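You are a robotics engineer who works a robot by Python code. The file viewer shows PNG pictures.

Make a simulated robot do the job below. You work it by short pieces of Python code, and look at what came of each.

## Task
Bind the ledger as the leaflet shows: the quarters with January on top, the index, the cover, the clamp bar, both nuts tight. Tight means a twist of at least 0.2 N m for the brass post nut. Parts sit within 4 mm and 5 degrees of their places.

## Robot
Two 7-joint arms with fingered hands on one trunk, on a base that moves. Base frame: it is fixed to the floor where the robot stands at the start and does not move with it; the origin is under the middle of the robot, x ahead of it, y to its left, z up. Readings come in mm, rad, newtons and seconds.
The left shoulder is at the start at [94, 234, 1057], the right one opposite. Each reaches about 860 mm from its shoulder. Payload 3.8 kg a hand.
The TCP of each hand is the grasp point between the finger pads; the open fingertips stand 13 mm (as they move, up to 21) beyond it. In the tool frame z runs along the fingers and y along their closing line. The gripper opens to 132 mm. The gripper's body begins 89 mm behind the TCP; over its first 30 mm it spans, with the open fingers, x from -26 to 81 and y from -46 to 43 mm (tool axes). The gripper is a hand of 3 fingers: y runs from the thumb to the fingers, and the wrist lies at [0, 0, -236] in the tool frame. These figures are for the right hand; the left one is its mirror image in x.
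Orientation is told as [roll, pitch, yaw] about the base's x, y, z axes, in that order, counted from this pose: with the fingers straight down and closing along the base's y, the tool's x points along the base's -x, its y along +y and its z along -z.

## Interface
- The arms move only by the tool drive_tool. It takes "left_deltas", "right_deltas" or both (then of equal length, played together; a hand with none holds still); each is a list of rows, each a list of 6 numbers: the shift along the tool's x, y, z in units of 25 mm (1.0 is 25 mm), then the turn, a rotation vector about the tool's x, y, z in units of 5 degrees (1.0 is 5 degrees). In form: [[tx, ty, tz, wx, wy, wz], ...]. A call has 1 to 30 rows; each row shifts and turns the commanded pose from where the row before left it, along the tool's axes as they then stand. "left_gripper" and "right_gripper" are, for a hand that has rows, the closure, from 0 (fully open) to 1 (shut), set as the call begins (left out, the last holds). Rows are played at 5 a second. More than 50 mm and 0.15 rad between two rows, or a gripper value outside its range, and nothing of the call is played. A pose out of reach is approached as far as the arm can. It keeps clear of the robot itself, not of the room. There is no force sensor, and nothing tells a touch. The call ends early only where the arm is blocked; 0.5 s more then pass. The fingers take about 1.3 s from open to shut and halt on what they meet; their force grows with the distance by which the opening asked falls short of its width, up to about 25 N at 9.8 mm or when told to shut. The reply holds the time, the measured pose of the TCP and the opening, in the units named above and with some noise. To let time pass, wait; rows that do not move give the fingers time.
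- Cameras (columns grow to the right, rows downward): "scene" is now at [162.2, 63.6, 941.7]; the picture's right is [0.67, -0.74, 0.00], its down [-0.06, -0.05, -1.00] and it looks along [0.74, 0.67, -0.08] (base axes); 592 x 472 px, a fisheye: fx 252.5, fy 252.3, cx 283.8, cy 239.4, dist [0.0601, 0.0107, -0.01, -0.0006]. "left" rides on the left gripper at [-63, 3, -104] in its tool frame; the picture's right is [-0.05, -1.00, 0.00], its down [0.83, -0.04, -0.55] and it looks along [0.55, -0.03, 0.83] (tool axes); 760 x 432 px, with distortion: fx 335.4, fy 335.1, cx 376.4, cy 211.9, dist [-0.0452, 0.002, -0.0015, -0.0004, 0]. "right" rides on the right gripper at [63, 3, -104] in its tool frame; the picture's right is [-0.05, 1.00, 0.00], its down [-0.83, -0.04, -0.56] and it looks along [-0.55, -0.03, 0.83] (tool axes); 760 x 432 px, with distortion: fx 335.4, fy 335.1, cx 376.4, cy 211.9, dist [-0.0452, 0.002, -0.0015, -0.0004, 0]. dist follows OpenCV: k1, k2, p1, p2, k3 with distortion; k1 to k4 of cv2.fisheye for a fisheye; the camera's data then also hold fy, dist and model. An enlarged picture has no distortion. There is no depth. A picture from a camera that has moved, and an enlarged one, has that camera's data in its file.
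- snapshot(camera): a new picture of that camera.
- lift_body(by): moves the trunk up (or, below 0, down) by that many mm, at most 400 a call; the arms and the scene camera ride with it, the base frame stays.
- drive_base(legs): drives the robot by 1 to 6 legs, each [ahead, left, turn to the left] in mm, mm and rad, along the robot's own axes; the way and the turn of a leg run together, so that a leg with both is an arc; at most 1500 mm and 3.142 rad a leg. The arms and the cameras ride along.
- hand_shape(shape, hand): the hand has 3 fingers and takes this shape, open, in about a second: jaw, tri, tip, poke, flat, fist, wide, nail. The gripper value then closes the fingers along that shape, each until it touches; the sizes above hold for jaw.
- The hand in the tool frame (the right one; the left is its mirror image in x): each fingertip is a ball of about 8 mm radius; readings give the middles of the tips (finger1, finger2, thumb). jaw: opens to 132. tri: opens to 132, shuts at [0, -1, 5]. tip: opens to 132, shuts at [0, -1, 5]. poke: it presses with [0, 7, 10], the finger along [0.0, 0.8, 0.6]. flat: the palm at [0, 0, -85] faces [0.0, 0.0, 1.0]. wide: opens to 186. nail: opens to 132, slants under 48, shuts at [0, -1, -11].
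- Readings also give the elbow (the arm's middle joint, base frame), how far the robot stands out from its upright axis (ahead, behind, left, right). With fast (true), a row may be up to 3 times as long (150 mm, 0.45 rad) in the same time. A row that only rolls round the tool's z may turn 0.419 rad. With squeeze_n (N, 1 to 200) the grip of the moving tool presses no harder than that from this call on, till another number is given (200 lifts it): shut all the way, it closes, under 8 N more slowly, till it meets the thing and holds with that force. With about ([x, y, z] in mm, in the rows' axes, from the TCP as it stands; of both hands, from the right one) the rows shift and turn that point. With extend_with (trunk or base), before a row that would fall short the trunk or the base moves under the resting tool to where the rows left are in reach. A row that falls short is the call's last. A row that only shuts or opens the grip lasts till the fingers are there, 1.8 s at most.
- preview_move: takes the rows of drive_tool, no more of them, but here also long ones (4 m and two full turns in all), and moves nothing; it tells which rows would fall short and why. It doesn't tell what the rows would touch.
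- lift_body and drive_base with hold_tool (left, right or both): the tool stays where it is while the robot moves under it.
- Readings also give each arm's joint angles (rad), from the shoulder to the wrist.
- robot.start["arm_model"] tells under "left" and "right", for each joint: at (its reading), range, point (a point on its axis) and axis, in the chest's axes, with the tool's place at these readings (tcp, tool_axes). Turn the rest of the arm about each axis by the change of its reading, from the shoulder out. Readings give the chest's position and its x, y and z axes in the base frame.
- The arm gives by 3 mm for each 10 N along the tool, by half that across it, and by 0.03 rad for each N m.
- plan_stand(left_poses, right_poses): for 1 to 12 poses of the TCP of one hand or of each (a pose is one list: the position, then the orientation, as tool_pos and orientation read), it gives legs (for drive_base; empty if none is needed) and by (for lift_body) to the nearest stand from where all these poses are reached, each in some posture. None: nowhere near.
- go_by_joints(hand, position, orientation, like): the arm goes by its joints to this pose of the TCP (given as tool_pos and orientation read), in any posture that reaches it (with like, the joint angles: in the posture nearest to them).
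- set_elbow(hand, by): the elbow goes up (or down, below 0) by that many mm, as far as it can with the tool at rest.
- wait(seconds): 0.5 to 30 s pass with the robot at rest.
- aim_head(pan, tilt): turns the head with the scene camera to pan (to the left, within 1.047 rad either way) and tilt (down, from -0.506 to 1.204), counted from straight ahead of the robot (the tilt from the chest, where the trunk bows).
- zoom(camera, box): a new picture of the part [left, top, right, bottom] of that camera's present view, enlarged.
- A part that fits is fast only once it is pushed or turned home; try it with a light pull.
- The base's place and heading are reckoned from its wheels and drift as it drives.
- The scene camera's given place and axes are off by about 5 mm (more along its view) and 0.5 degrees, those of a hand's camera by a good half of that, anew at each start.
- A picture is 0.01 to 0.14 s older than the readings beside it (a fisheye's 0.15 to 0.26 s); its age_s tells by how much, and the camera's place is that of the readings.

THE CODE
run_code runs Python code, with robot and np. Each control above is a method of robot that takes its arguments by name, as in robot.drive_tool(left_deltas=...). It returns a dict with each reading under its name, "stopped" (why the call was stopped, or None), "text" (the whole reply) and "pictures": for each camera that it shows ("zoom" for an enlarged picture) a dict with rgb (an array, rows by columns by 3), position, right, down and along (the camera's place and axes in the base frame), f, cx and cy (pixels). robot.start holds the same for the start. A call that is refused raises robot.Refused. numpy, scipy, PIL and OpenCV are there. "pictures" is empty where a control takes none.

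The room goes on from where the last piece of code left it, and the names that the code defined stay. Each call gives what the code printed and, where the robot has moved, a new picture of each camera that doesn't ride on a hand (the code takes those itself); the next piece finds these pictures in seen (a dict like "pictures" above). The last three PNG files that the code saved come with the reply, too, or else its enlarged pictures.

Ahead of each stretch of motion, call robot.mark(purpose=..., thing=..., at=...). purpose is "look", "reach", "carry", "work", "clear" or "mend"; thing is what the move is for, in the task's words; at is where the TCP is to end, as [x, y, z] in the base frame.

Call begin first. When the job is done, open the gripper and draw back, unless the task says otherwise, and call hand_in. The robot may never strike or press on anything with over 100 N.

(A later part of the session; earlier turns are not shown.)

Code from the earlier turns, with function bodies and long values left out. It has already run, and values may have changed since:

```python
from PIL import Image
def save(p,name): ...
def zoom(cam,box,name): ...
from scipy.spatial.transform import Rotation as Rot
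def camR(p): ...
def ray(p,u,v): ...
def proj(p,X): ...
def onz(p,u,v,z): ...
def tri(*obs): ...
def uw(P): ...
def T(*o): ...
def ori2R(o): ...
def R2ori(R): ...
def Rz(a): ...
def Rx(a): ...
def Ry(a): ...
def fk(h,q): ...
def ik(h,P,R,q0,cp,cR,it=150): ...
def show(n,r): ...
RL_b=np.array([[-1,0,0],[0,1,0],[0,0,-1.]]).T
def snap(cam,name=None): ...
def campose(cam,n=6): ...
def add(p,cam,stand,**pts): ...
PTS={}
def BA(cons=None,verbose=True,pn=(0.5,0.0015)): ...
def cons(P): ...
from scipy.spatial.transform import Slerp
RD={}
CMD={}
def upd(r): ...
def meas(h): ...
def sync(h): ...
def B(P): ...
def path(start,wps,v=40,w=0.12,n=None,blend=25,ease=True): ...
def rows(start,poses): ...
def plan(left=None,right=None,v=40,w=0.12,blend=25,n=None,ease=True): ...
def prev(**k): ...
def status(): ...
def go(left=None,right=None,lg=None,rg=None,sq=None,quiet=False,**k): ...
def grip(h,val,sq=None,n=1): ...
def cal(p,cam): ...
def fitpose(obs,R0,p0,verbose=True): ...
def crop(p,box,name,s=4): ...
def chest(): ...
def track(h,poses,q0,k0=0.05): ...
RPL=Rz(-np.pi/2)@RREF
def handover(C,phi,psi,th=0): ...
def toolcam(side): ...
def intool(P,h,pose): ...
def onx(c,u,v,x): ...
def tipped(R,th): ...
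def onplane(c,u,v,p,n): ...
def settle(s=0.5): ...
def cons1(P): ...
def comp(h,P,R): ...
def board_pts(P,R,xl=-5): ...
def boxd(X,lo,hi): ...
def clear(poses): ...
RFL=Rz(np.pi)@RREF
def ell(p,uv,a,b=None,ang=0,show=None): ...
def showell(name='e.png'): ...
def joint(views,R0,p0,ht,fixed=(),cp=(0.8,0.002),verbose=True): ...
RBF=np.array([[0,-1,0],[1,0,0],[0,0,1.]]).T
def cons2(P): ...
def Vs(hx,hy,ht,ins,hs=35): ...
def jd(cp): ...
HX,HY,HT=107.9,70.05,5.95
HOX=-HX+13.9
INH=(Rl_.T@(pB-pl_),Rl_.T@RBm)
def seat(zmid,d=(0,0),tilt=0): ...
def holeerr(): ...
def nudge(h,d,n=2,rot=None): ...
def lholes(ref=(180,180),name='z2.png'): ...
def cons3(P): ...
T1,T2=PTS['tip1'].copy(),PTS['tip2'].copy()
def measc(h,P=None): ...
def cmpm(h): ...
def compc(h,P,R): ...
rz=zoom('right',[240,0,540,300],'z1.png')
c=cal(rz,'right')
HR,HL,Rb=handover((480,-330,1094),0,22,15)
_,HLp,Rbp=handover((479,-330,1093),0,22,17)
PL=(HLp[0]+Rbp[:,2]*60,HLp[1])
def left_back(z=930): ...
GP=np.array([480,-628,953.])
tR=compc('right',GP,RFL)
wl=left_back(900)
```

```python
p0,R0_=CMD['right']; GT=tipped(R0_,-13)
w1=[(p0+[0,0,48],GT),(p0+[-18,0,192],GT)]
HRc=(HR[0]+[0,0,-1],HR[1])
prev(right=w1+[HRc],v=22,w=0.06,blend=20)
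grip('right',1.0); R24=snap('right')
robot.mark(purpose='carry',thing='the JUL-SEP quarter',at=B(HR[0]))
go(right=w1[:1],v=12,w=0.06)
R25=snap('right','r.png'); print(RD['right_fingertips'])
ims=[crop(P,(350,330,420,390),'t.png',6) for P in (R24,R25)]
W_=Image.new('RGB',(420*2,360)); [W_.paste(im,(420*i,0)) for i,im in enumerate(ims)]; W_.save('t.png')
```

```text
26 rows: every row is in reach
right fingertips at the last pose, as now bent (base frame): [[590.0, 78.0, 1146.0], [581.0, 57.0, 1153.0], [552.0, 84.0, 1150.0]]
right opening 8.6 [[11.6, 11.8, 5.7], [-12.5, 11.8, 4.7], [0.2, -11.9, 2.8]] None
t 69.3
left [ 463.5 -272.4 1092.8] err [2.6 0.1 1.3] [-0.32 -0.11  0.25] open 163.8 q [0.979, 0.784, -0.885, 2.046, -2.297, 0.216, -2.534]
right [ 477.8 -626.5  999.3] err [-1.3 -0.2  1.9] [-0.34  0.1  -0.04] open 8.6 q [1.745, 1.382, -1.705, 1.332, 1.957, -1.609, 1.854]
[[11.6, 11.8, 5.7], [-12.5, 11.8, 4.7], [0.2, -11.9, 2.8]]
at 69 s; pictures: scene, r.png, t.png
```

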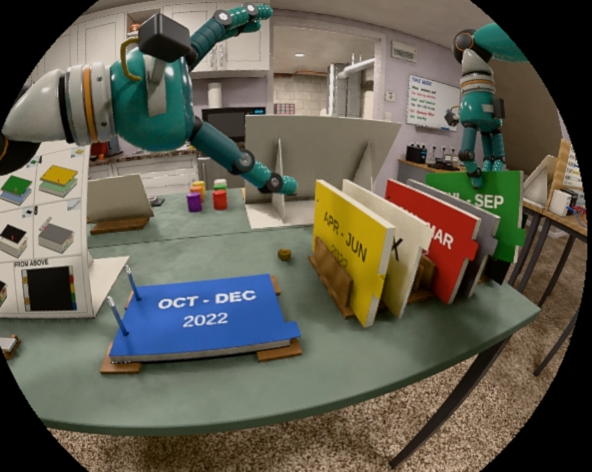

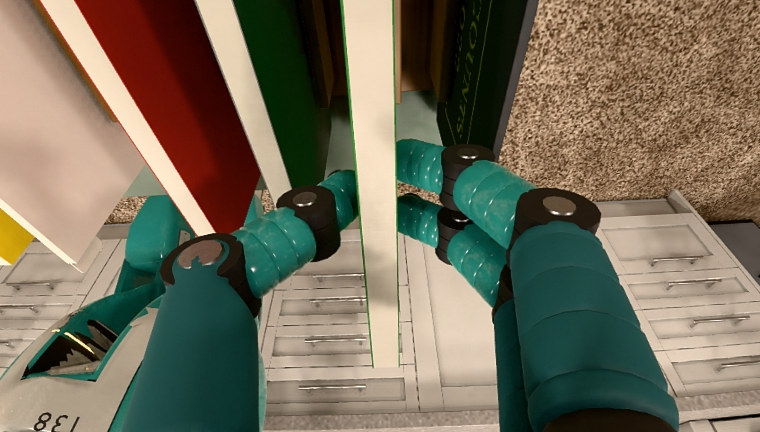

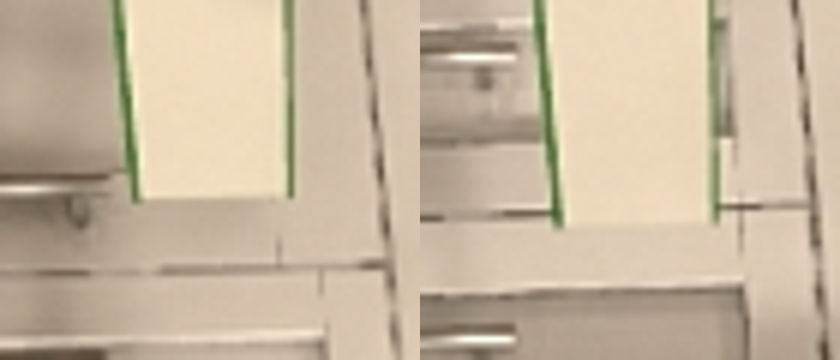

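```python
go(right=w1[1:]+[HRc],v=22,w=0.05,blend=20); settle()
def hz():
    l=robot.zoom(camera='left',box=[210,215,560,375])['pictures']['zoom']; a=robot.zoom(camera='scene',box=[255,65,365,180])['pictures']['zoom']; b=robot.zoom(camera='scene',box=[350,0,470,150])['pictures']['zoom']; d=snap('right')
    return l,a,b,d
HZ=hz(); save(HZ[0],'z1.png'); save(HZ[1],'z2.png')
def duo(b,d,name='z3.png'):
    im=Image.new('RGB',(592+600,592)); im.paste(Image.fromarray(np.asarray(b['rgb']).astype(np.uint8)),(0,0)); im.paste(Image.fromarray(np.asarray(d['rgb']).astype(np.uint8)).crop((330,300,430,400)).resize((600,600),Image.BICUBIC),(592,0)); im.save(name)
duo(HZ[2],HZ[3])
```

```text
t 74.2
left [ 463.4 -272.4 1092.9] err [2.5 0.2 1.4] [-0.32 -0.11  0.25] open 163.8 q [0.983, 0.785, -0.878, 2.051, -2.299, 0.223, -2.532]
right [ 465.8 -336.2 1154.3] err [-0.3 -0.6  1.4] [-0.09  0.22 -0.25] open 8.8 q [2.11, 0.883, -1.562, 1.319, 2.173, -1.873, 2.108]
at 75 s; pictures: scene, z1.png, z2.png, z3.png
```

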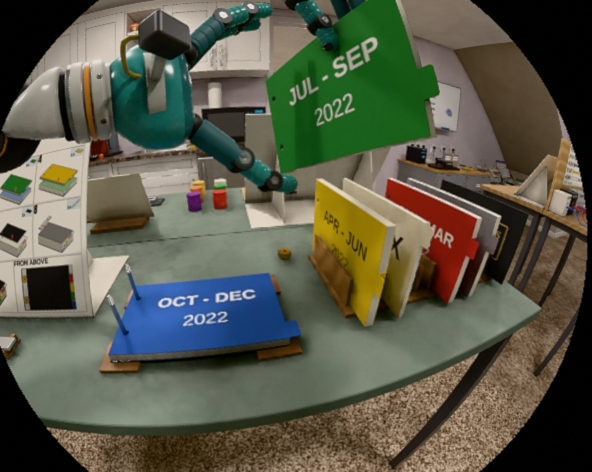

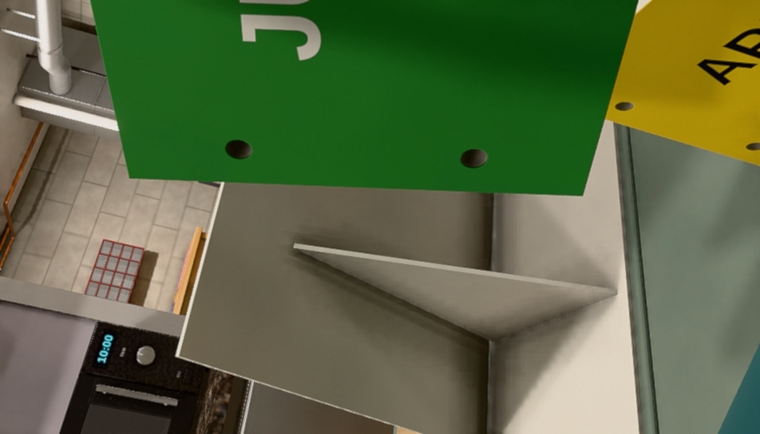

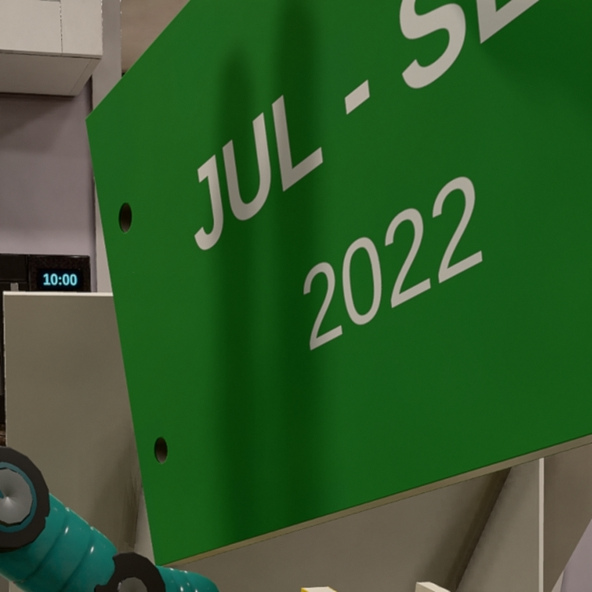

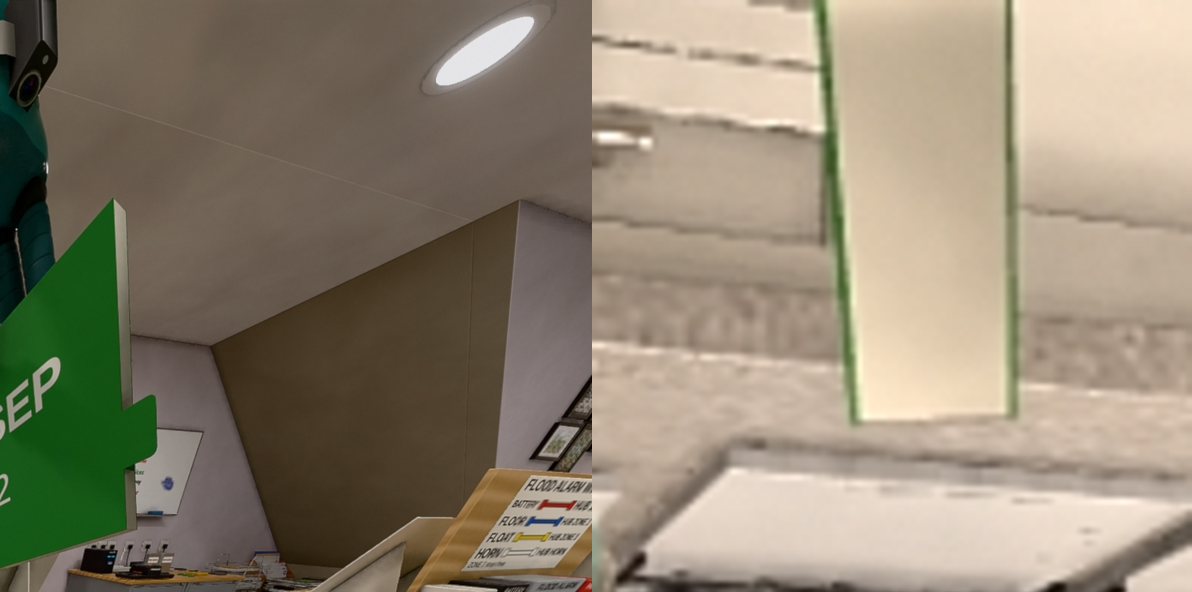

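```python
def hofit(HZ,ht,lh,lc,sh,sc,sb,rc):
    l,a,b,d=HZ
    V={'left':[(l,(HOX,35,ht),lh[0],.8,0),(l,(HOX,-35,ht),lh[1],.8,0),(l,(-HX,HY,ht),lc[0],1,0),(l,(-HX,-HY,ht),lc[1],1,0)],
       'scene':[(a,(HOX,35,ht),sh[0],1,0),(a,(HOX,-35,ht),sh[1],1,0),(a,(-HX,HY,ht),sc[0],1.5,0),(a,(-HX,-HY,ht),sc[1],1.5,0)]+[(b,m,uv,1,0) for m,uv in zip(((HX,HY,ht),(HX,HY,-ht),(HX,-HY,ht)),sb) if uv],
       'right':[(d,(HX,HY,ht),((rc[0][0]-592)/6+329.6,rc[0][1]/6+299.6),.7,0),(d,(HX,HY,-ht),((rc[1][0]-592)/6+329.6,rc[1][1]/6+299.6),.7,0)]}
    p,R=joint(V,Rb,[480,-330,1095],ht); print(p,np.degrees(Rot.from_matrix(Rb.T@R).as_rotvec()))
    pr,Rr=measc('right'); print('right tips in board',[(R.T@(pr+Rr@np.array(t)-p)).round(1) for t in RD['right_fingertips']])
    return p,R
pH,RH=hofit(HZ,HT,[(238.5,149),(474,158)],[(130,178),(583,195)],[(125.5,217),(161,450)],[(86,120),(156,567)],[(113,198),(125,211),(127,531)],[(849,424),(1018,417)])
def take(pH,RH,xl,zb,name):
    GL=(pH+RH@[xl,0,zb],RH@RL_b@Rx(np.radians(-1.2)))
    G1=compc('left',*GL); robot.mark(purpose='reach',thing=name,at=B(GL[0]))
    go(left=[G1],v=20,w=0.08,quiet=True); p,R=measc('left'); print('left in board',(RH.T@(p-pH)).round(1),np.degrees(Rot.from_matrix(GL[1].T@R).as_rotvec()).round(1))
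    return GL
```

```text
res [ 1.   0.   0.   0.  -0.7 -0.2 -0.6  0.3 -0.1  0.7  0.5  0.4 -0.6 -1.   0.3  0.1 -0.1 -0.5  0.9  0.7 -0.9 -1.   0.6  0.1 -0.6  0.1]
cam corr [ 0.6  0.4 -0.2  0.3 -0.2  0.3 -0.2 -0.5 -0.3 -0.   0.5 -0.4 -0.3  0.1  0.5 -0.1  0.2 -0.1] sd [0.66 0.58 0.56 0.3  0.32 0.32]
[ 478.237 -331.228 1093.128] [-1.216 -0.49   3.328]
right tips in board [array([ 19.5,  47.1, -12.5]), array([ 43.6,  46.7, -12.7]), array([31.2, 48.8, 11.2])]
at 75 s; pictures: none, as the robot has not moved
```

```python
GL=take(pH,RH,-5.5,-1.5,'the JUL-SEP quarter')
grip('left',1.0)
L26=snap('left','l.png'); R26=snap('right','r.png'); status()
```

```text
left in board [-5.7 -1.2  0.4] [ 0.4  0.3 -0.1]
left opening 139.9 [[-11.6, 77.1, 3.1], [12.2, 76.6, 3.9], [0.4, -76.4, 2.6]] None
left [ 482.  -330.  1089.9] err [ 0.3  0.3 -0.2] [-0.06  0.08  0.41] open 139.9 q [1.059, 0.607, -0.908, 1.899, -2.323, 0.262, -2.531]
right [ 466.3 -336.5 1153.8] err [ 0.2 -0.8  0.9] [-0.16  0.26 -0.12] open 8.8 q [2.11, 0.883, -1.562, 1.319, 2.173, -1.873, 2.108]
at 78 s; pictures: scene, l.png, r.png
```

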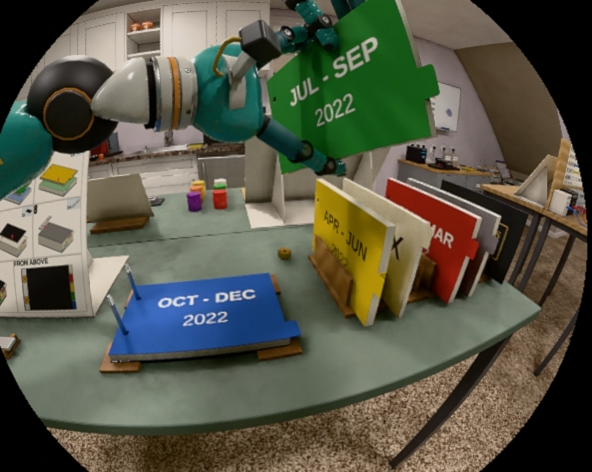

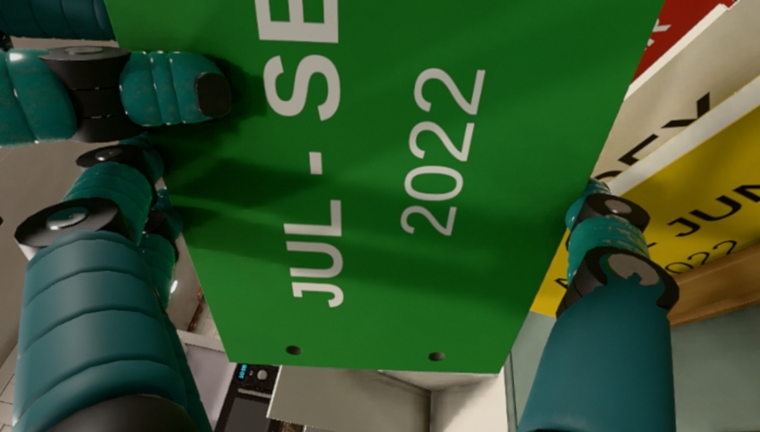

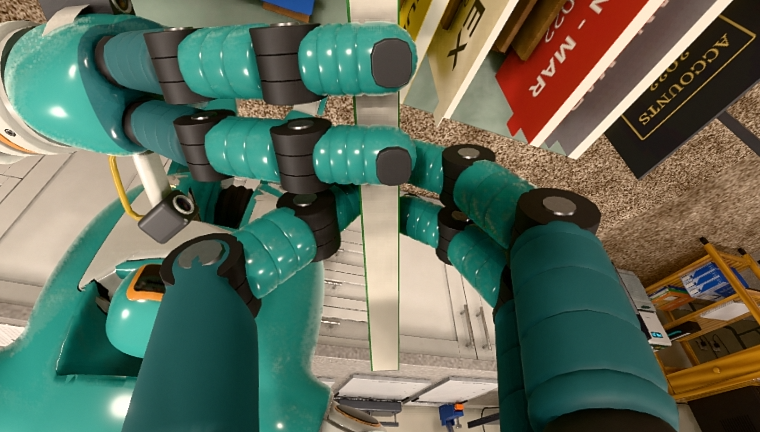

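```python
settle(); print(RD['left_opening'],RD['left_fingertips']); L27=snap('left','l.png')
```

```text
134.7 [[-11.6, 77.1, 3.1], [12.2, 76.6, 3.9], [0.4, -76.4, 2.6]]
at 78 s; pictures: scene, l.png
```

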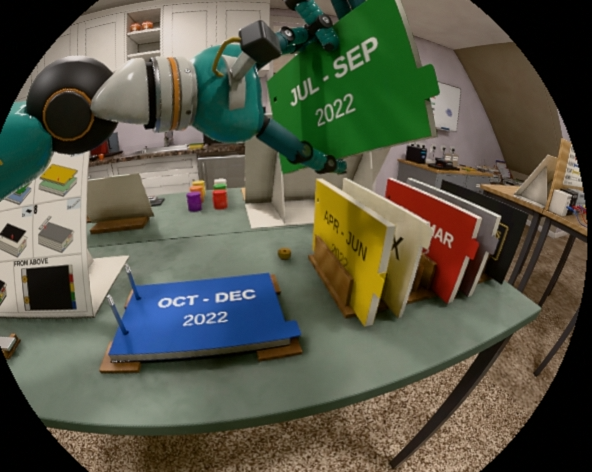

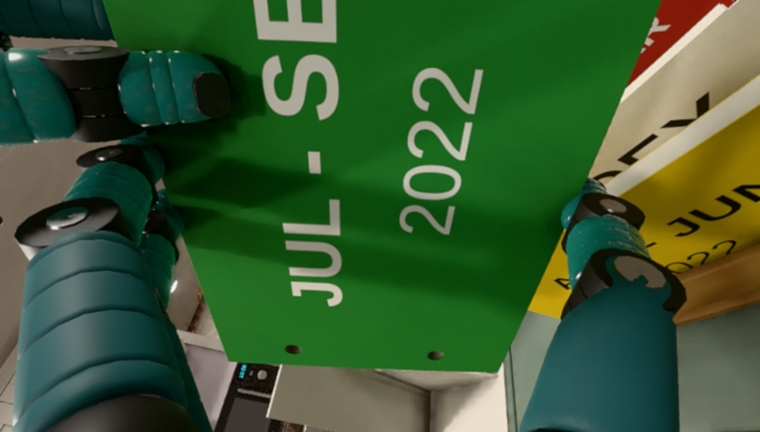

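```python
settle(); print(RD['left_opening'],RD['left_fingertips']); L28=snap('left','l.png'); s28=zoom('scene',[250,90,390,220],'z1.png')
```

```text
134.7 [[-11.6, 77.1, 3.1], [12.2, 76.6, 3.9], [0.4, -76.4, 2.6]]
z1.png 3.66 times; it has an f, cx and cy of its own (592, 592, 3) 923.7 137.2 651.4
at 79 s; pictures: scene, l.png, z1.png
```

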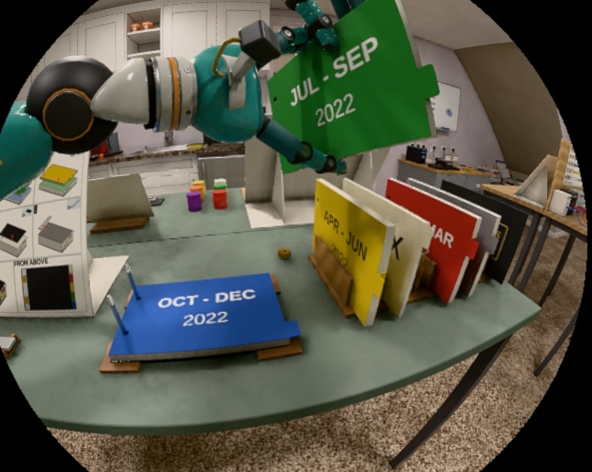

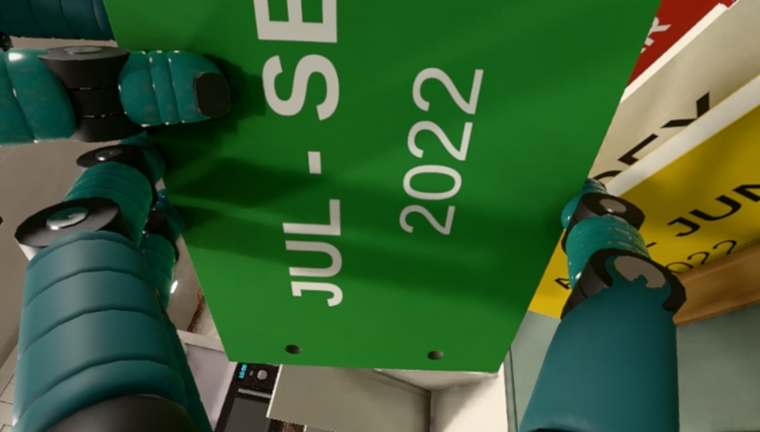

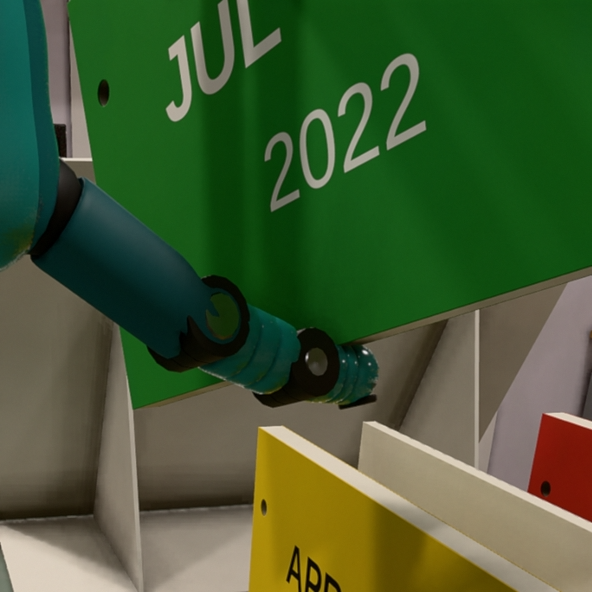

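```python
def go2(pl,lg=None,rg=None,sq=None,quiet=False):
    """pl: {hand: list of poses}; the shorter list holds its last pose"""
    n=max(len(x) for x in pl.values()); pl={h:list(x)+[x[-1]]*(n-len(x)) for h,x in pl.items()}
    for i in range(0,n,30):
        kw={h+'_deltas':rows(CMD[h],x[i:i+30]) for h,x in pl.items()}
        if lg is not None: kw['left_gripper']=lg
        if rg is not None: kw['right_gripper']=rg
        if sq is not None: kw['squeeze_n']=sq
        r=upd(robot.drive_tool(**kw))
        for h,x in pl.items(): CMD[h]=x[i:i+30][-1]
        if r['stopped']: print('STOPPED',r['stopped'],r['text']); return r
    if not quiet: print('t',r['time_s'],'rows',n); status()
    return r
robot.mark(purpose='clear',thing='the JUL-SEP quarter',at=B([480,-450,1150]))
grip('right',0.8); print(RD['left_opening'],RD['left_fingertips'])
L29=snap('left','l.png'); R29=snap('right','r.png')
```

```text
right opening 26.3 [[11.5, 20.7, 5.7], [-11.8, 20.9, 4.3], [-0.1, -21.9, 4.7]] None
134.6 [[-11.6, 77.1, 3.1], [12.2, 76.6, 3.9], [0.4, -76.4, 2.6]]
at 80 s; pictures: scene, l.png, r.png
```

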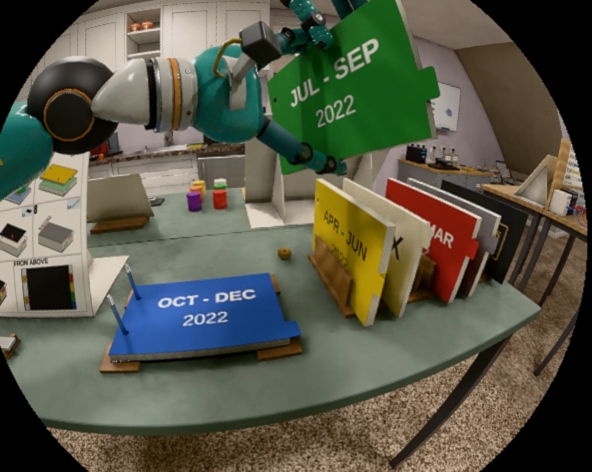

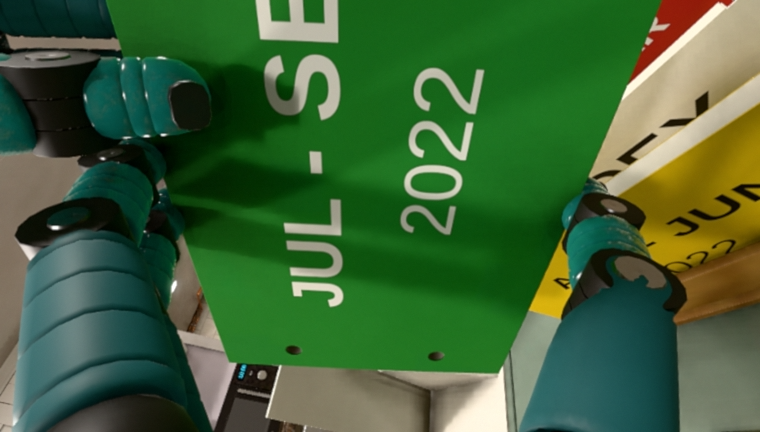

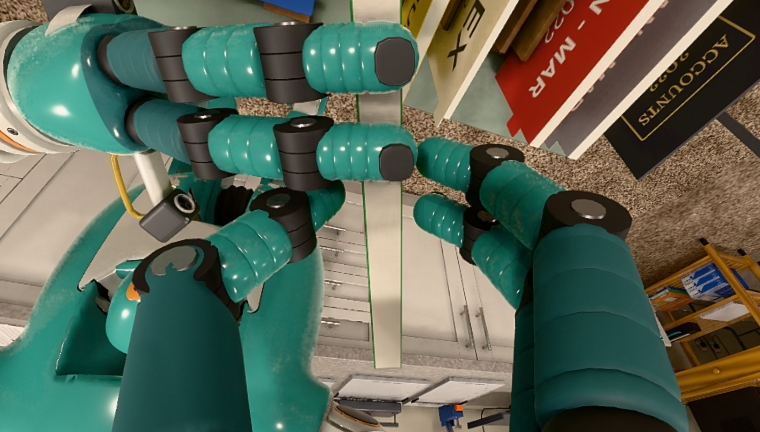

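```python
def handd(X,P,R):
    Y=(X-P)@R
    return min(boxd(Y,[-24,-58,-60],[24,58,13]),boxd(Y,[-40,-48,-260],[90,48,-60]))
def leave_and_carry(nextP,hovL=-195):
    pR,RR_=CMD['right']; up=(pR-RR_[:,2]*42,RR_@Ry(np.radians(5))); side=(np.array([478,min(-440,nextP[1]),1180.]),Rz(0.15)@RFL)
    a=path(CMD['right'],[up,side],v=30,blend=16); b=path(side,[(np.array(nextP,float)+[0,0,50],RFL),(np.array(nextP,float),RFL)],n=19,blend=30)
    sl=Slerp([0,1],Rot.from_matrix([CMD['left'][1],RPL]))
    l=[CMD['left']]*3+path(CMD['left'],[(np.array([474,-233,1003.]),sl(0.55).as_matrix()),(np.array([470.5,hovL,916.]),RPL)],v=25,w=0.085,blend=30)
    r=a+b; n=max(len(l),len(r)); l+= [l[-1]]*(n-len(l)); r+=[r[-1]]*(n-len(r))
    print(n,clear(l),[round(handd(board_pts(*x),*y)) for x,y in zip(l,r)])
    print(robot.preview_move(left_deltas=rows(CMD['left'],l[:30]),right_deltas=rows(CMD['right'],r[:30]))['text'].split('\n')[0])
    return {'left':l,'right':r}
pl=leave_and_carry([480,-379,1004])
```

```text
27 [ 26.99   22.066 906.    342.733] [0, 0, 9, 3, 4, 7, 23, 27, 22, 15, 7, 5, 6, 4, 4, 9, 15, 21, 29, 38, 47, 57, 64, 72, 75, 73, 69]
every row is in reach
at 80 s; pictures: scene
```

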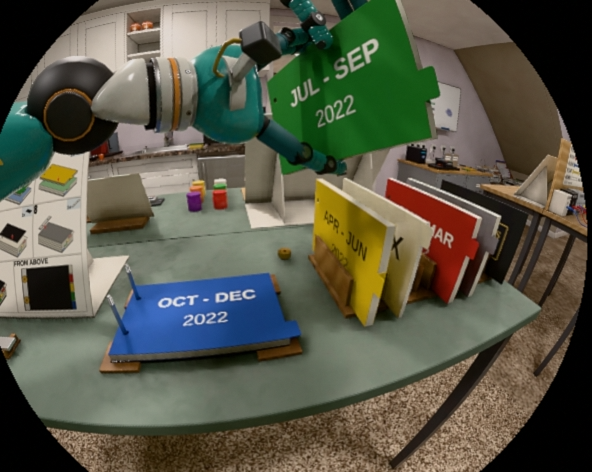

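```python
def leave_and_carry(nextP,hovL=-195,hovz=916.):
    pR,RR_=CMD['right']; up=(pR-RR_[:,2]*47,RR_@Ry(np.radians(6))); side=(np.array([476,min(-470,nextP[1]),1185.]),Rz(0.15)@RFL)
    a=path(CMD['right'],[up,side],v=30,blend=16); b=path(side,[(np.array([480,min(-440,nextP[1]),1110.]),RFL),(np.array(nextP,float)+[0,0,40],RFL),(np.array(nextP,float),RFL)],n=19,blend=40)
    sl=Slerp([0,1],Rot.from_matrix([CMD['left'][1],RPL]))
    l=[CMD['left']]*3+path(CMD['left'],[(np.array([474,-233,1003.]),sl(0.55).as_matrix()),(np.array([470.5,hovL,hovz]),RPL)],v=25,w=0.085,blend=30)
    r=a+b; n=max(len(l),len(r)); l+= [l[-1]]*(n-len(l)); r+=[r[-1]]*(n-len(r))
    print(n,clear(l),[round(handd(board_pts(*x),*y)) for x,y in zip(l,r)])
    print(robot.preview_move(left_deltas=rows(CMD['left'],l[:30]),right_deltas=rows(CMD['right'],r[:30]))['text'].split('\n')[0])
    return {'left':l,'right':r}
pl=leave_and_carry([480,-379,1004])
```

```text
28 [ 26.99   22.066 906.    342.733] [0, 0, 13, 9, 9, 13, 29, 42, 48, 47, 44, 40, 38, 36, 36, 36, 34, 34, 39, 47, 57, 67, 77, 85, 88, 83, 73, 69]
every row is in reach
at 80 s; pictures: scene
```

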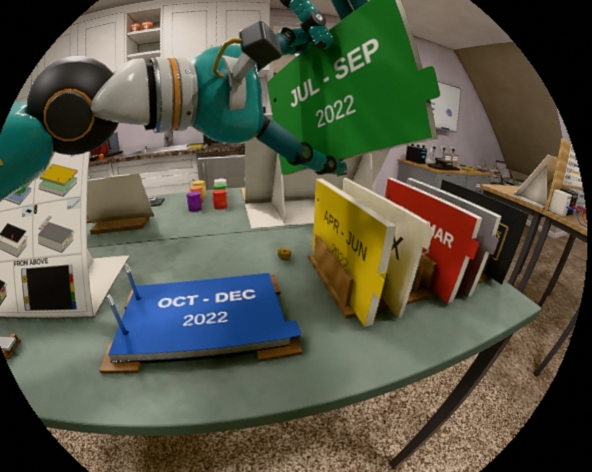

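```python
pl=leave_and_carry([480,-379,1004],-200,917)
robot.mark(purpose='carry',thing='the JUL-SEP quarter',at=B([470.5,-158,848]))
go2(pl); settle()
def hovz_():
    z=lambda c,b: robot.zoom(camera=c,box=b)['pictures']['zoom']
    o=z('scene',[100,235,165,310]),z('scene',[280,215,350,300]),z('left',[220,310,520,432])
    for p,n in zip(o,('z1.png','z2.png','z3.png')): save(p,n)
    return o
HV=hovz_(); cmpm('left')
```

```text
28 [ 23.689  26.945 907.    342.733] [0, 0, 13, 9, 9, 13, 29, 42, 48, 47, 44, 40, 38, 36, 36, 35, 33, 34, 38, 46, 56, 67, 76, 84, 87, 82, 72, 68]
every row is in reach
t 86.1 rows 28
left [ 471.7 -201.8  917. ] err [ 1.2 -1.8  0. ] [-0.23  0.11  0.16] open 134.2 q [1.443, 0.417, -1.044, 1.454, -1.834, 1.721, -1.916]
right [ 481.5 -378.4 1005.2] err [1.5 0.6 1.2] [-0.23  0.52  0.21] open 25.6 q [1.925, 1.115, -1.677, 1.752, 1.887, -1.347, 2.559]
left cam [ 470.9 -200.5  915.4] read-cam [ 0.8 -1.2  1.5] [-0.06  0.07  0.03] cam-cmd [ 0.4 -0.5 -1.6] [-0.17  0.04  0.13]
at 87 s; pictures: scene, z1.png, z2.png, z3.png
```

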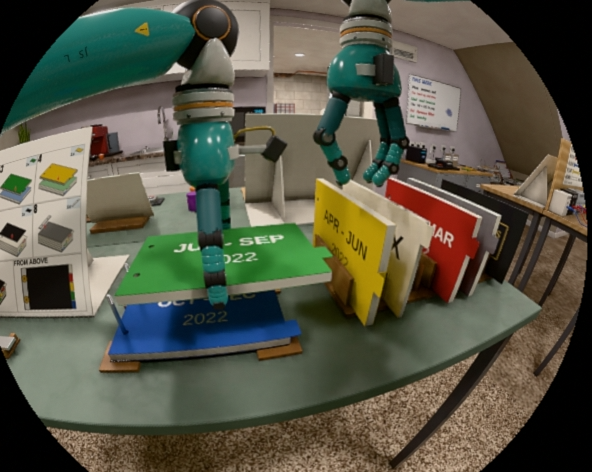

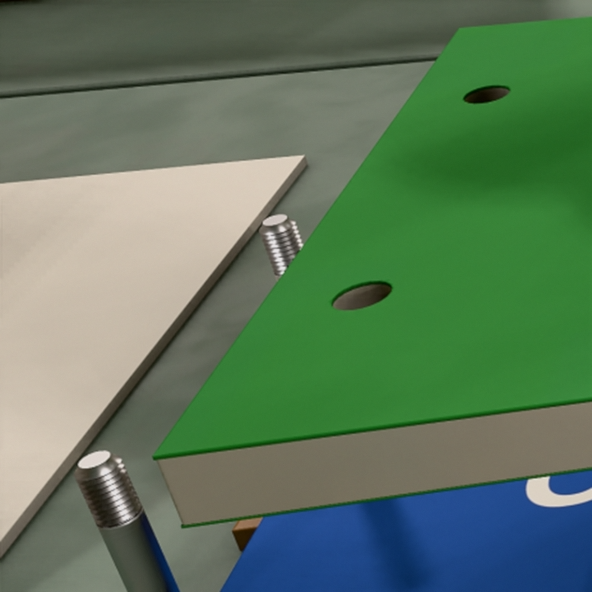

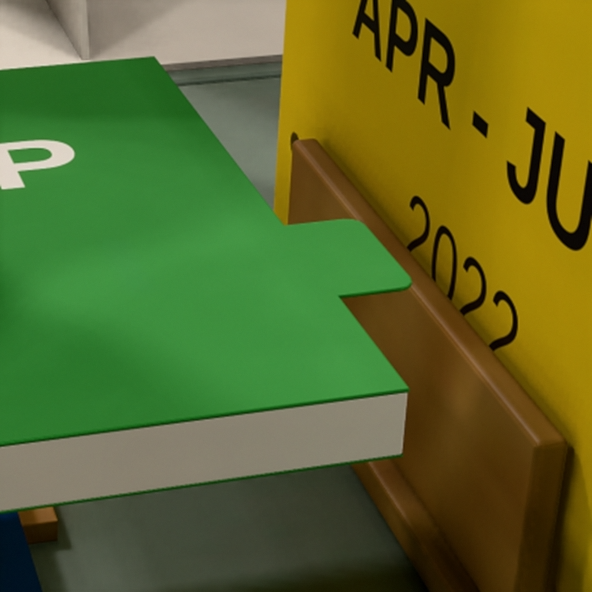

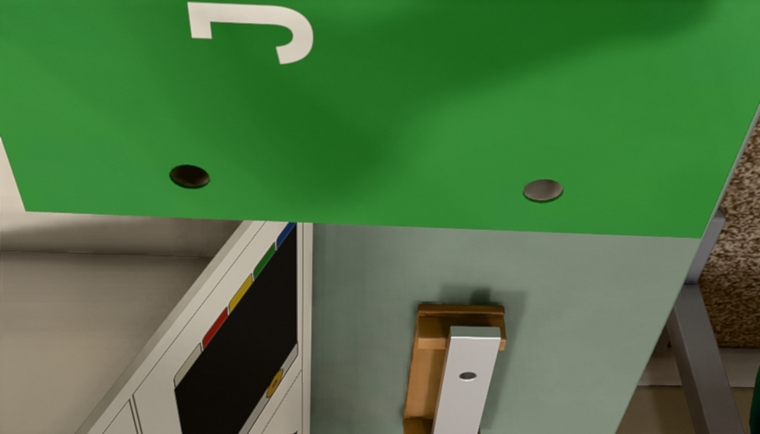

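```python
def hovfit(HV,ht,sh,st,sc,sb,lh,lc,refine=True):
    a,b,l=HV; global INH,LREF
    if refine:
        sh=[ell(a,sh[0],24,9,-10),ell(a,sh[1],31,14,-14)]; lh=[ell(l,lh[0],20,11.5),ell(l,lh[1],20,11.5)]
    st=[ell(a,st[0],16,8,-18),ell(a,st[1],12,5,-10) if st[1] else None]; showell()
    V={'scene':[(a,(HOX,35,ht),sh[0],.5,0),(a,(HOX,-35,ht),sh[1],.5,0),(a,T1,st[0],.5,1)]+([(a,T2,st[1],.5,1)] if st[1] else [])+[(a,m,np.array(uv)-.5,1.5,0) for m,uv in zip(((-HX,HY,ht),(-HX,-HY,ht),(-HX,-HY,-ht)),sc) if uv]+[(b,m,np.array(uv)-.5,1.5,0) for m,uv in zip(((HX,HY,ht),(HX,-HY,-ht)),sb) if uv],
       'left':[(l,(HOX,35,ht),lh[0],.4,0),(l,(HOX,-35,ht),lh[1],.4,0)]+[(l,m,np.array(uv)-.5,1,0) for m,uv in zip(((-HX,HY,ht),(-HX,-HY,ht)),lc) if uv]}
    pB,RBm=joint(V,RBF,[470,-205,915],ht,cp=(0.8,0.0015)); print(pB,np.degrees(Rot.from_matrix(RBm@RBF.T).as_rotvec()))
    p,R=measc('left',l); INH=(R.T@(pB-p),R.T@RBm); print('in hand',INH[0],np.degrees(Rot.from_matrix(INH[1]@RL_b).as_rotvec())); LREF=lh
    print('holes-tips',pB+RBm@[HOX,-35,-ht]-T1,pB+RBm@[HOX,35,-ht]-T2)
def holeerr(ht=None):
    ht=ht or HT; p,R=measc('left'); c=p+R@INH[0]; Rb_=R@INH[1]; e=(c+Rb_@[HOX,-35,-ht]-T1),(c+Rb_@[HOX,35,-ht]-T2)
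    print('hole-post',e[0].round(2),e[1].round(2),'tilt',np.degrees(Rot.from_matrix(Rb_@RBF.T).as_rotvec()).round(2)); return (e[0]+e[1])/2
hovfit(HV,HT,[(487,94),(362,295)],[(95,460),(275,220)],[(459,29),(153,457),(182,528)],[(154,57),(403,456)],[(190,176),(543,190)],[(25,211),(698,238)])
```

```text
res [ 0.2  0.6 -0.9 -0.6  0.1  0.2 -0.2 -0.3  0.4 -0.7  0.8  0.5  1.   0.3  0.  -0.6 -0.2  0.6 -0.2 -0.6 -0.7  1.   0.5  0.4  3.2 -1.3]
cam corr [-0.1  0.4 -0.8  0.1 -0.3  0.1 -0.1  0.1  1.9  0.4  0.5  0.3] sd [0.41 0.25 0.35 0.2  0.16 0.17]
[ 471.777 -206.399  914.811] [0.091 0.961 0.589]
in hand [-5.922  0.903  0.619] [ 0.916  0.261 -0.463]
holes-tips [  0.359 -42.895  11.279] [  0.36  -42.177  10.121]
at 87 s; pictures: e.png
```

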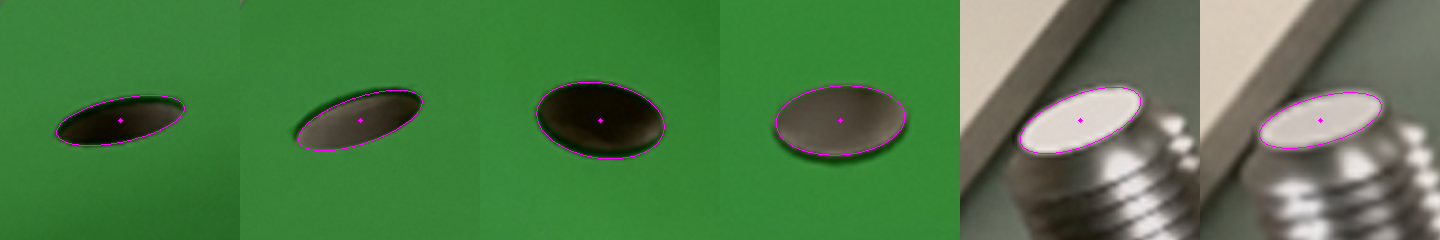

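```python
ZT=(T1[2]+T2[2])/2
def over(ht,gap=3.0):
    a=compc('left',*seat(ZT+ht+gap+5)); b=compc('left',*seat(ZT+ht+gap))
    go(left=[a,b],v=12,blend=8,quiet=True); settle(); e=holeerr(ht)
    s=robot.zoom(camera='scene',box=[80,250,145,345])['pictures']['zoom']; save(s,'z1.png')
    c=cal(s,'scene'); pr=proj(c,[T1+[0,0,e[2]+2*ht],T2+[0,0,e[2]+2*ht]]); print('aim px',pr.round(1).tolist())
    return e,s
e,s=over(HT)
```

```text
hole-post [-0.95  1.65  5.97] [-0.92  1.86  6.2 ] tilt [ 0.52 -0.17  0.17]
aim px [[277.1, 196.1], [421.6, 24.3]]
at 89 s; pictures: scene, z1.png
```

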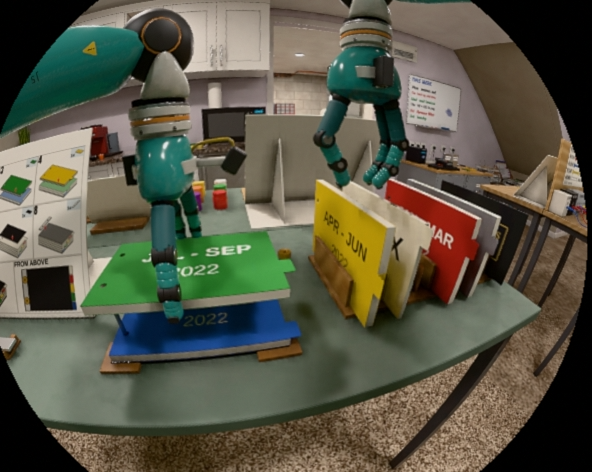

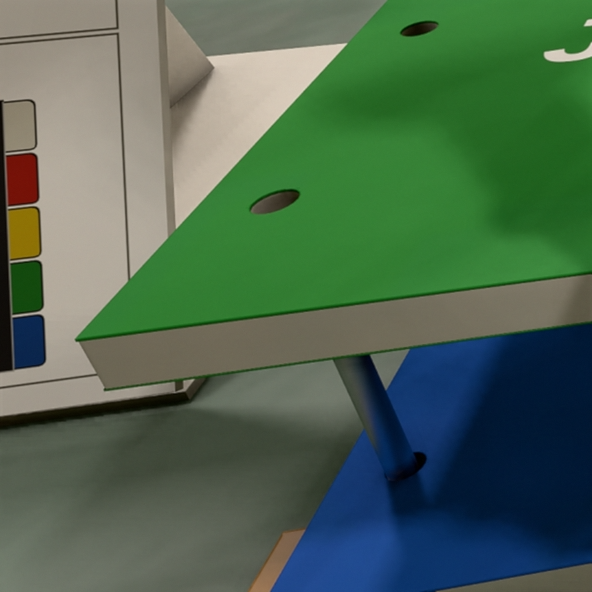

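```python
def scheck(s,e,ht,init=None):
    c=cal(s,'scene'); top=[T+e+[0,0,2*ht] for T in(T1,T2)]; pr=proj(c,top); i0=init or pr
    ob=[ell(s,i0[0],25,11,-14),ell(s,i0[1],19,7,-10)]; showell()
    print('pred',pr.round(1).tolist(),'obs',np.round(ob,1).tolist())
    ds=[]
    for X,uv in zip(top,ob):
        o,d=ray(c,*uv); ds.append(o+d*((X-o)@d)-X)
    print('shift onto rays',np.round(ds,2).tolist()); return e+np.mean(ds,0)
e2=scheck(s,e,HT,[(274.5,201),(419.5,28)]); print(e2); cmpm('left')
```

```text
pred [[264.5, 200.2], [412.2, 26.9]] obs [[274.4, 201.0], [418.7, 28.0]]
shift onto rays [[0.4, -1.3, -0.71], [0.29, -1.18, -0.62]]
[-0.593  0.512  5.418]
left cam [ 468.8 -156.2  910.1] read-cam [-0.3  0.3 -0.1] [-0.21 -0.06 -0.01] cam-cmd [-0.3  1.2  0.7] [ 0.35 -0.13  0.3 ]
at 89 s; pictures: e.png
```

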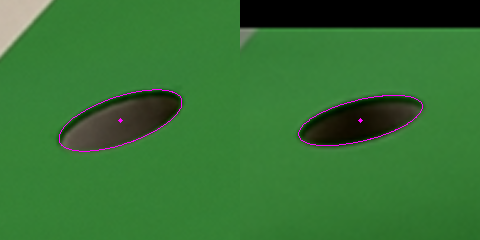

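```python
def enter(d,dz):
    p,R=CMD['left']; go(left=[(p+[d[0],d[1],-2.5],R),(p+[d[0],d[1],dz],R)],v=5,blend=0,n=4,ease=False,quiet=True); settle(); e=holeerr()
    l=lholes(); s=robot.zoom(camera='scene',box=[80,250,145,345])['pictures']['zoom']; save(s,'z1.png'); print('free holes were at',np.round(LREF,1).tolist()); return e,l,s
e,l,s=enter((0.2,-0.8),-11)
```

```text
hole-post [ 1.   -0.99 -6.3 ] [ 1.02 -0.87 -6.21] tilt [ 0.46 -0.06  0.1 ]
free holes were at [[189.1, 176.5], [542.6, 189.3]]
at 91 s; pictures: scene, z2.png, z1.png
```

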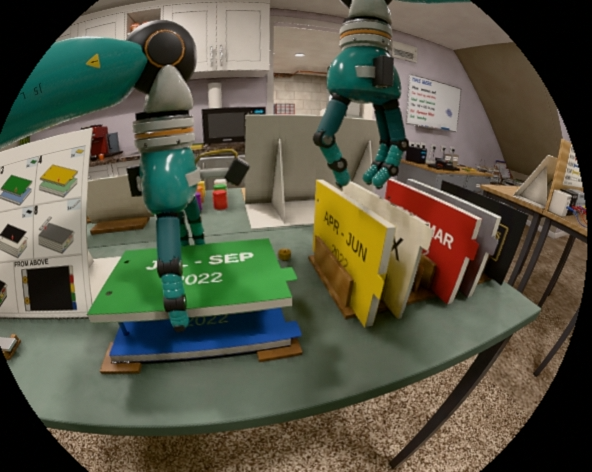

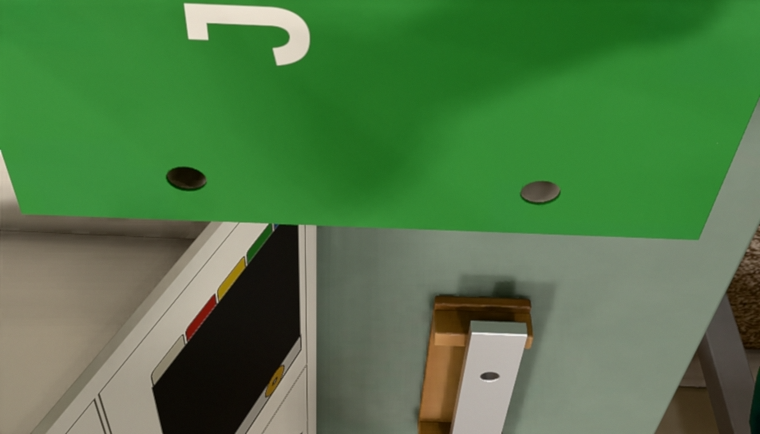

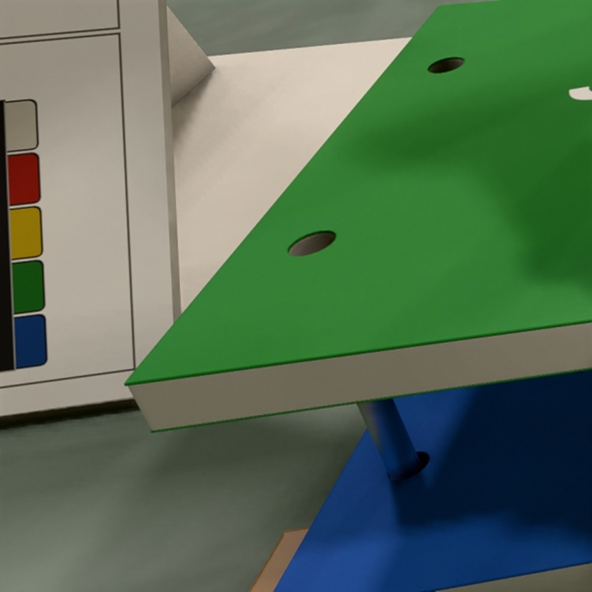

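```python
nudge('left',[0.5,0.3,-18],n=3); holeerr(); l=lholes()
```

```text
hole-post [  0.46  -1.17 -23.59] [  0.48  -1.02 -23.59] tilt [0.56 0.01 0.12]
at 92 s; pictures: scene, z2.png
```

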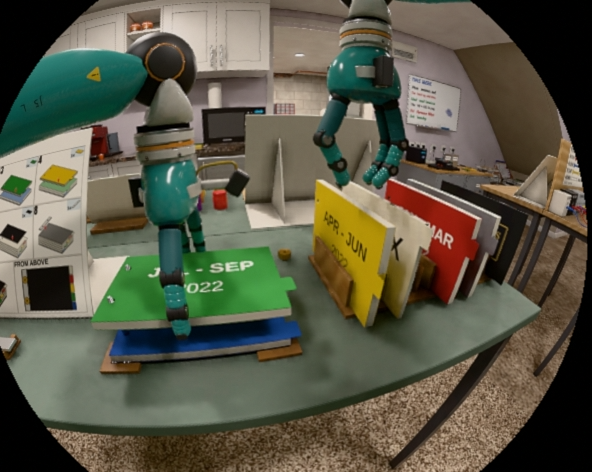

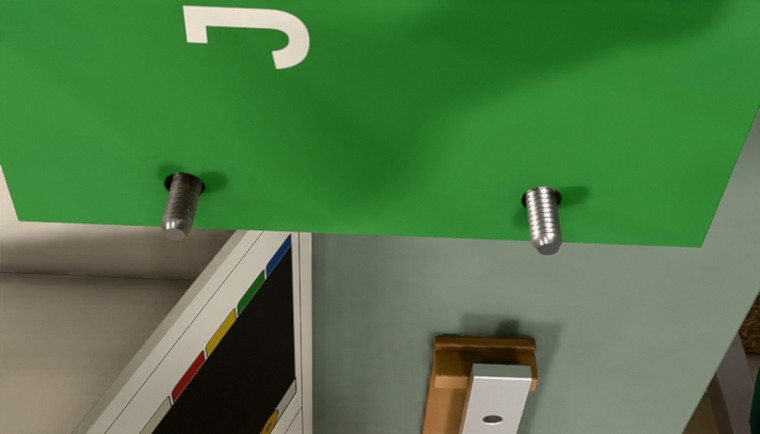

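```python
p,R=CMD['left']; go(left=[(p+[0,0.8,-35.5],R)],v=8,quiet=True); holeerr(); l=lholes()
s=zoom('scene',[90,255,310,385],'z1.png')
rz=zoom('right',[240,0,540,300],'z3.png'); c=cal(rz,'right'); print(proj(c,[PTS[n] for n in('yTNf','yTNb')]), proj(c,[[520,-372,968.7],[520,-383.8,968.7]])); cmpm('right')
```

```text
hole-post [  1.29   1.07 -57.07] [  1.31   1.21 -56.78] tilt [ 0.4  -0.23  0.12]
z1.png 2.04 times; it has an f, cx and cy of its own (592, 592, 3) 515.0 532.9 79.4
z3.png 1.41 times; it has an f, cx and cy of its own (434, 760, 3) 473.6 359.6 307.5
[[352.802 405.137]
 [381.01  404.526]] [[329.505  98.171]
 [373.25   95.96 ]]
right cam [ 482.  -379.5 1003.8] read-cam [-1.8  0.9  0.7] [ 0.   -0.04 -0.13] cam-cmd [ 2.  -0.5 -0.2] [-0.23  0.55  0.23]
at 94 s; pictures: scene, z2.png, z1.png, z3.png
```

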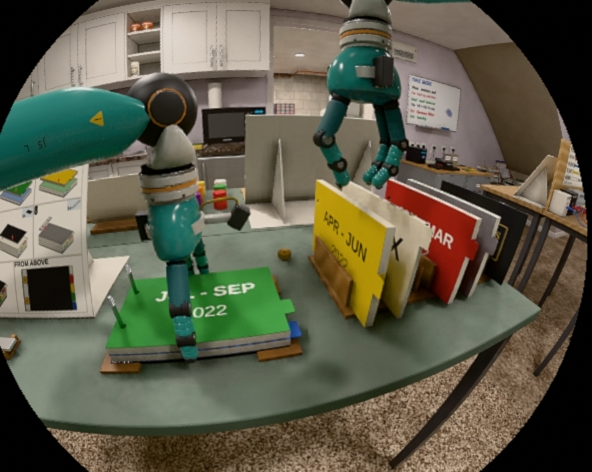

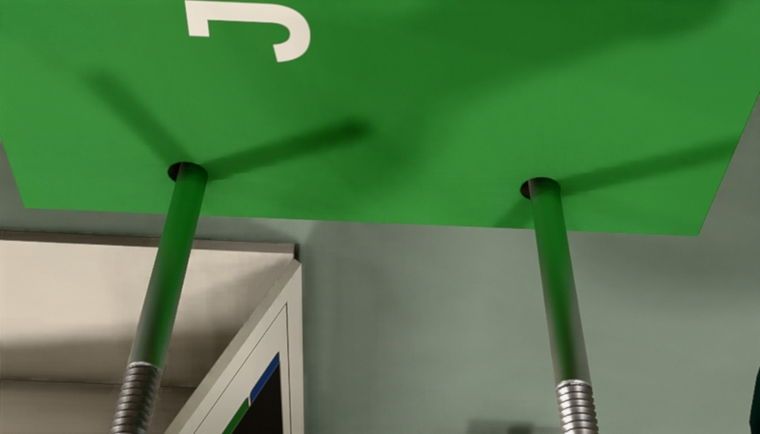

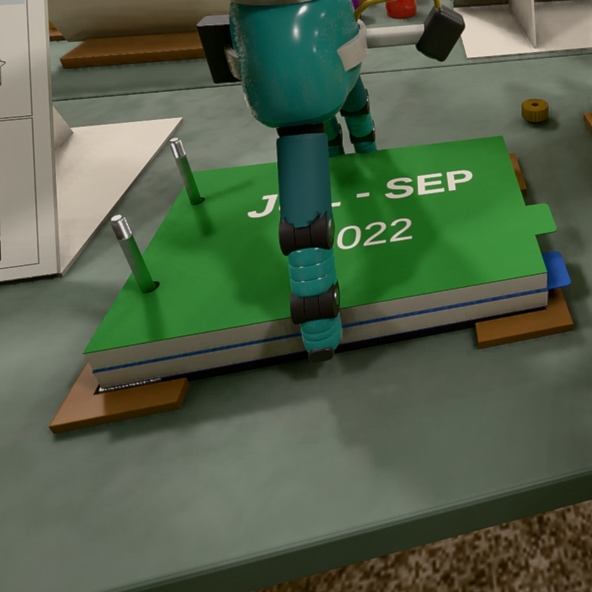

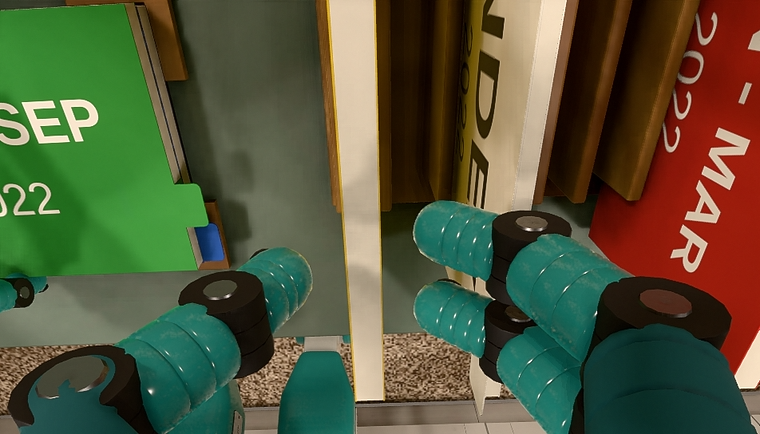

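```python
def release_and_next(prevname,name,GP,dL=0,rg=0.845,down=1.5):
    robot.mark(purpose='clear',thing=prevname,at=B(PL[0]))
    p,R=CMD['left']; go(left=[(p-[0,0,down],R)],n=1,ease=False,quiet=True)
    grip('left',0.12)
    pm,Rm=measc('right'); pc,Rc=CMD['right']
    t=np.array([GP[0]-0.5*(pm[0]-pc[0]),pc[1]+dL,GP[2]-0.5*(pm[2]-pc[2])-1]); Rt=Rc
    robot.mark(purpose='reach',thing=name,at=B(GP))
    go(left=left_back(CMD['left'][0][2]+50),right=[(t+[0,0,35],Rt),(t,Rt)],rg=rg,w=0.12,v=35)
    cmpm('right'); snap('right','r.png'); zoom('scene',[90,245,310,385],'z1.png')
release_and_next('the JUL-SEP quarter','the APR-JUN quarter',np.array([480,-379,953.]),dL=0.3)
```

```text
left opening 162.6 [[-11.8, 89.7, -5.3], [12.6, 90.0, -6.0], [0.2, -90.8, -6.1]] None
t 100.1
left [ 462.3 -273.4 1092. ] err [ 1.4 -0.8  0.5] [-0.35 -0.19  0.16] open 162.5 q [0.949, 0.756, -0.845, 2.047, -2.222, 0.251, -2.635]
right [ 479.7 -380.2  953.1] err [ 0.7 -1.5  1.1] [-0.23  0.52  0.09] open 21.4 q [1.827, 1.08, -1.707, 1.759, 1.806, -1.257, 2.581]
right cam [ 478.4 -381.6  951.7] read-cam [1.3 1.4 1.4] [-0.01 -0.07 -0.23] cam-cmd [-0.6 -2.9 -0.3] [-0.22  0.59  0.33]
z1.png 2.04 times; it has an f, cx and cy of its own (592, 592, 3) 515.0 532.9 89.8
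at 100 s; pictures: scene, r.png, z1.png
```

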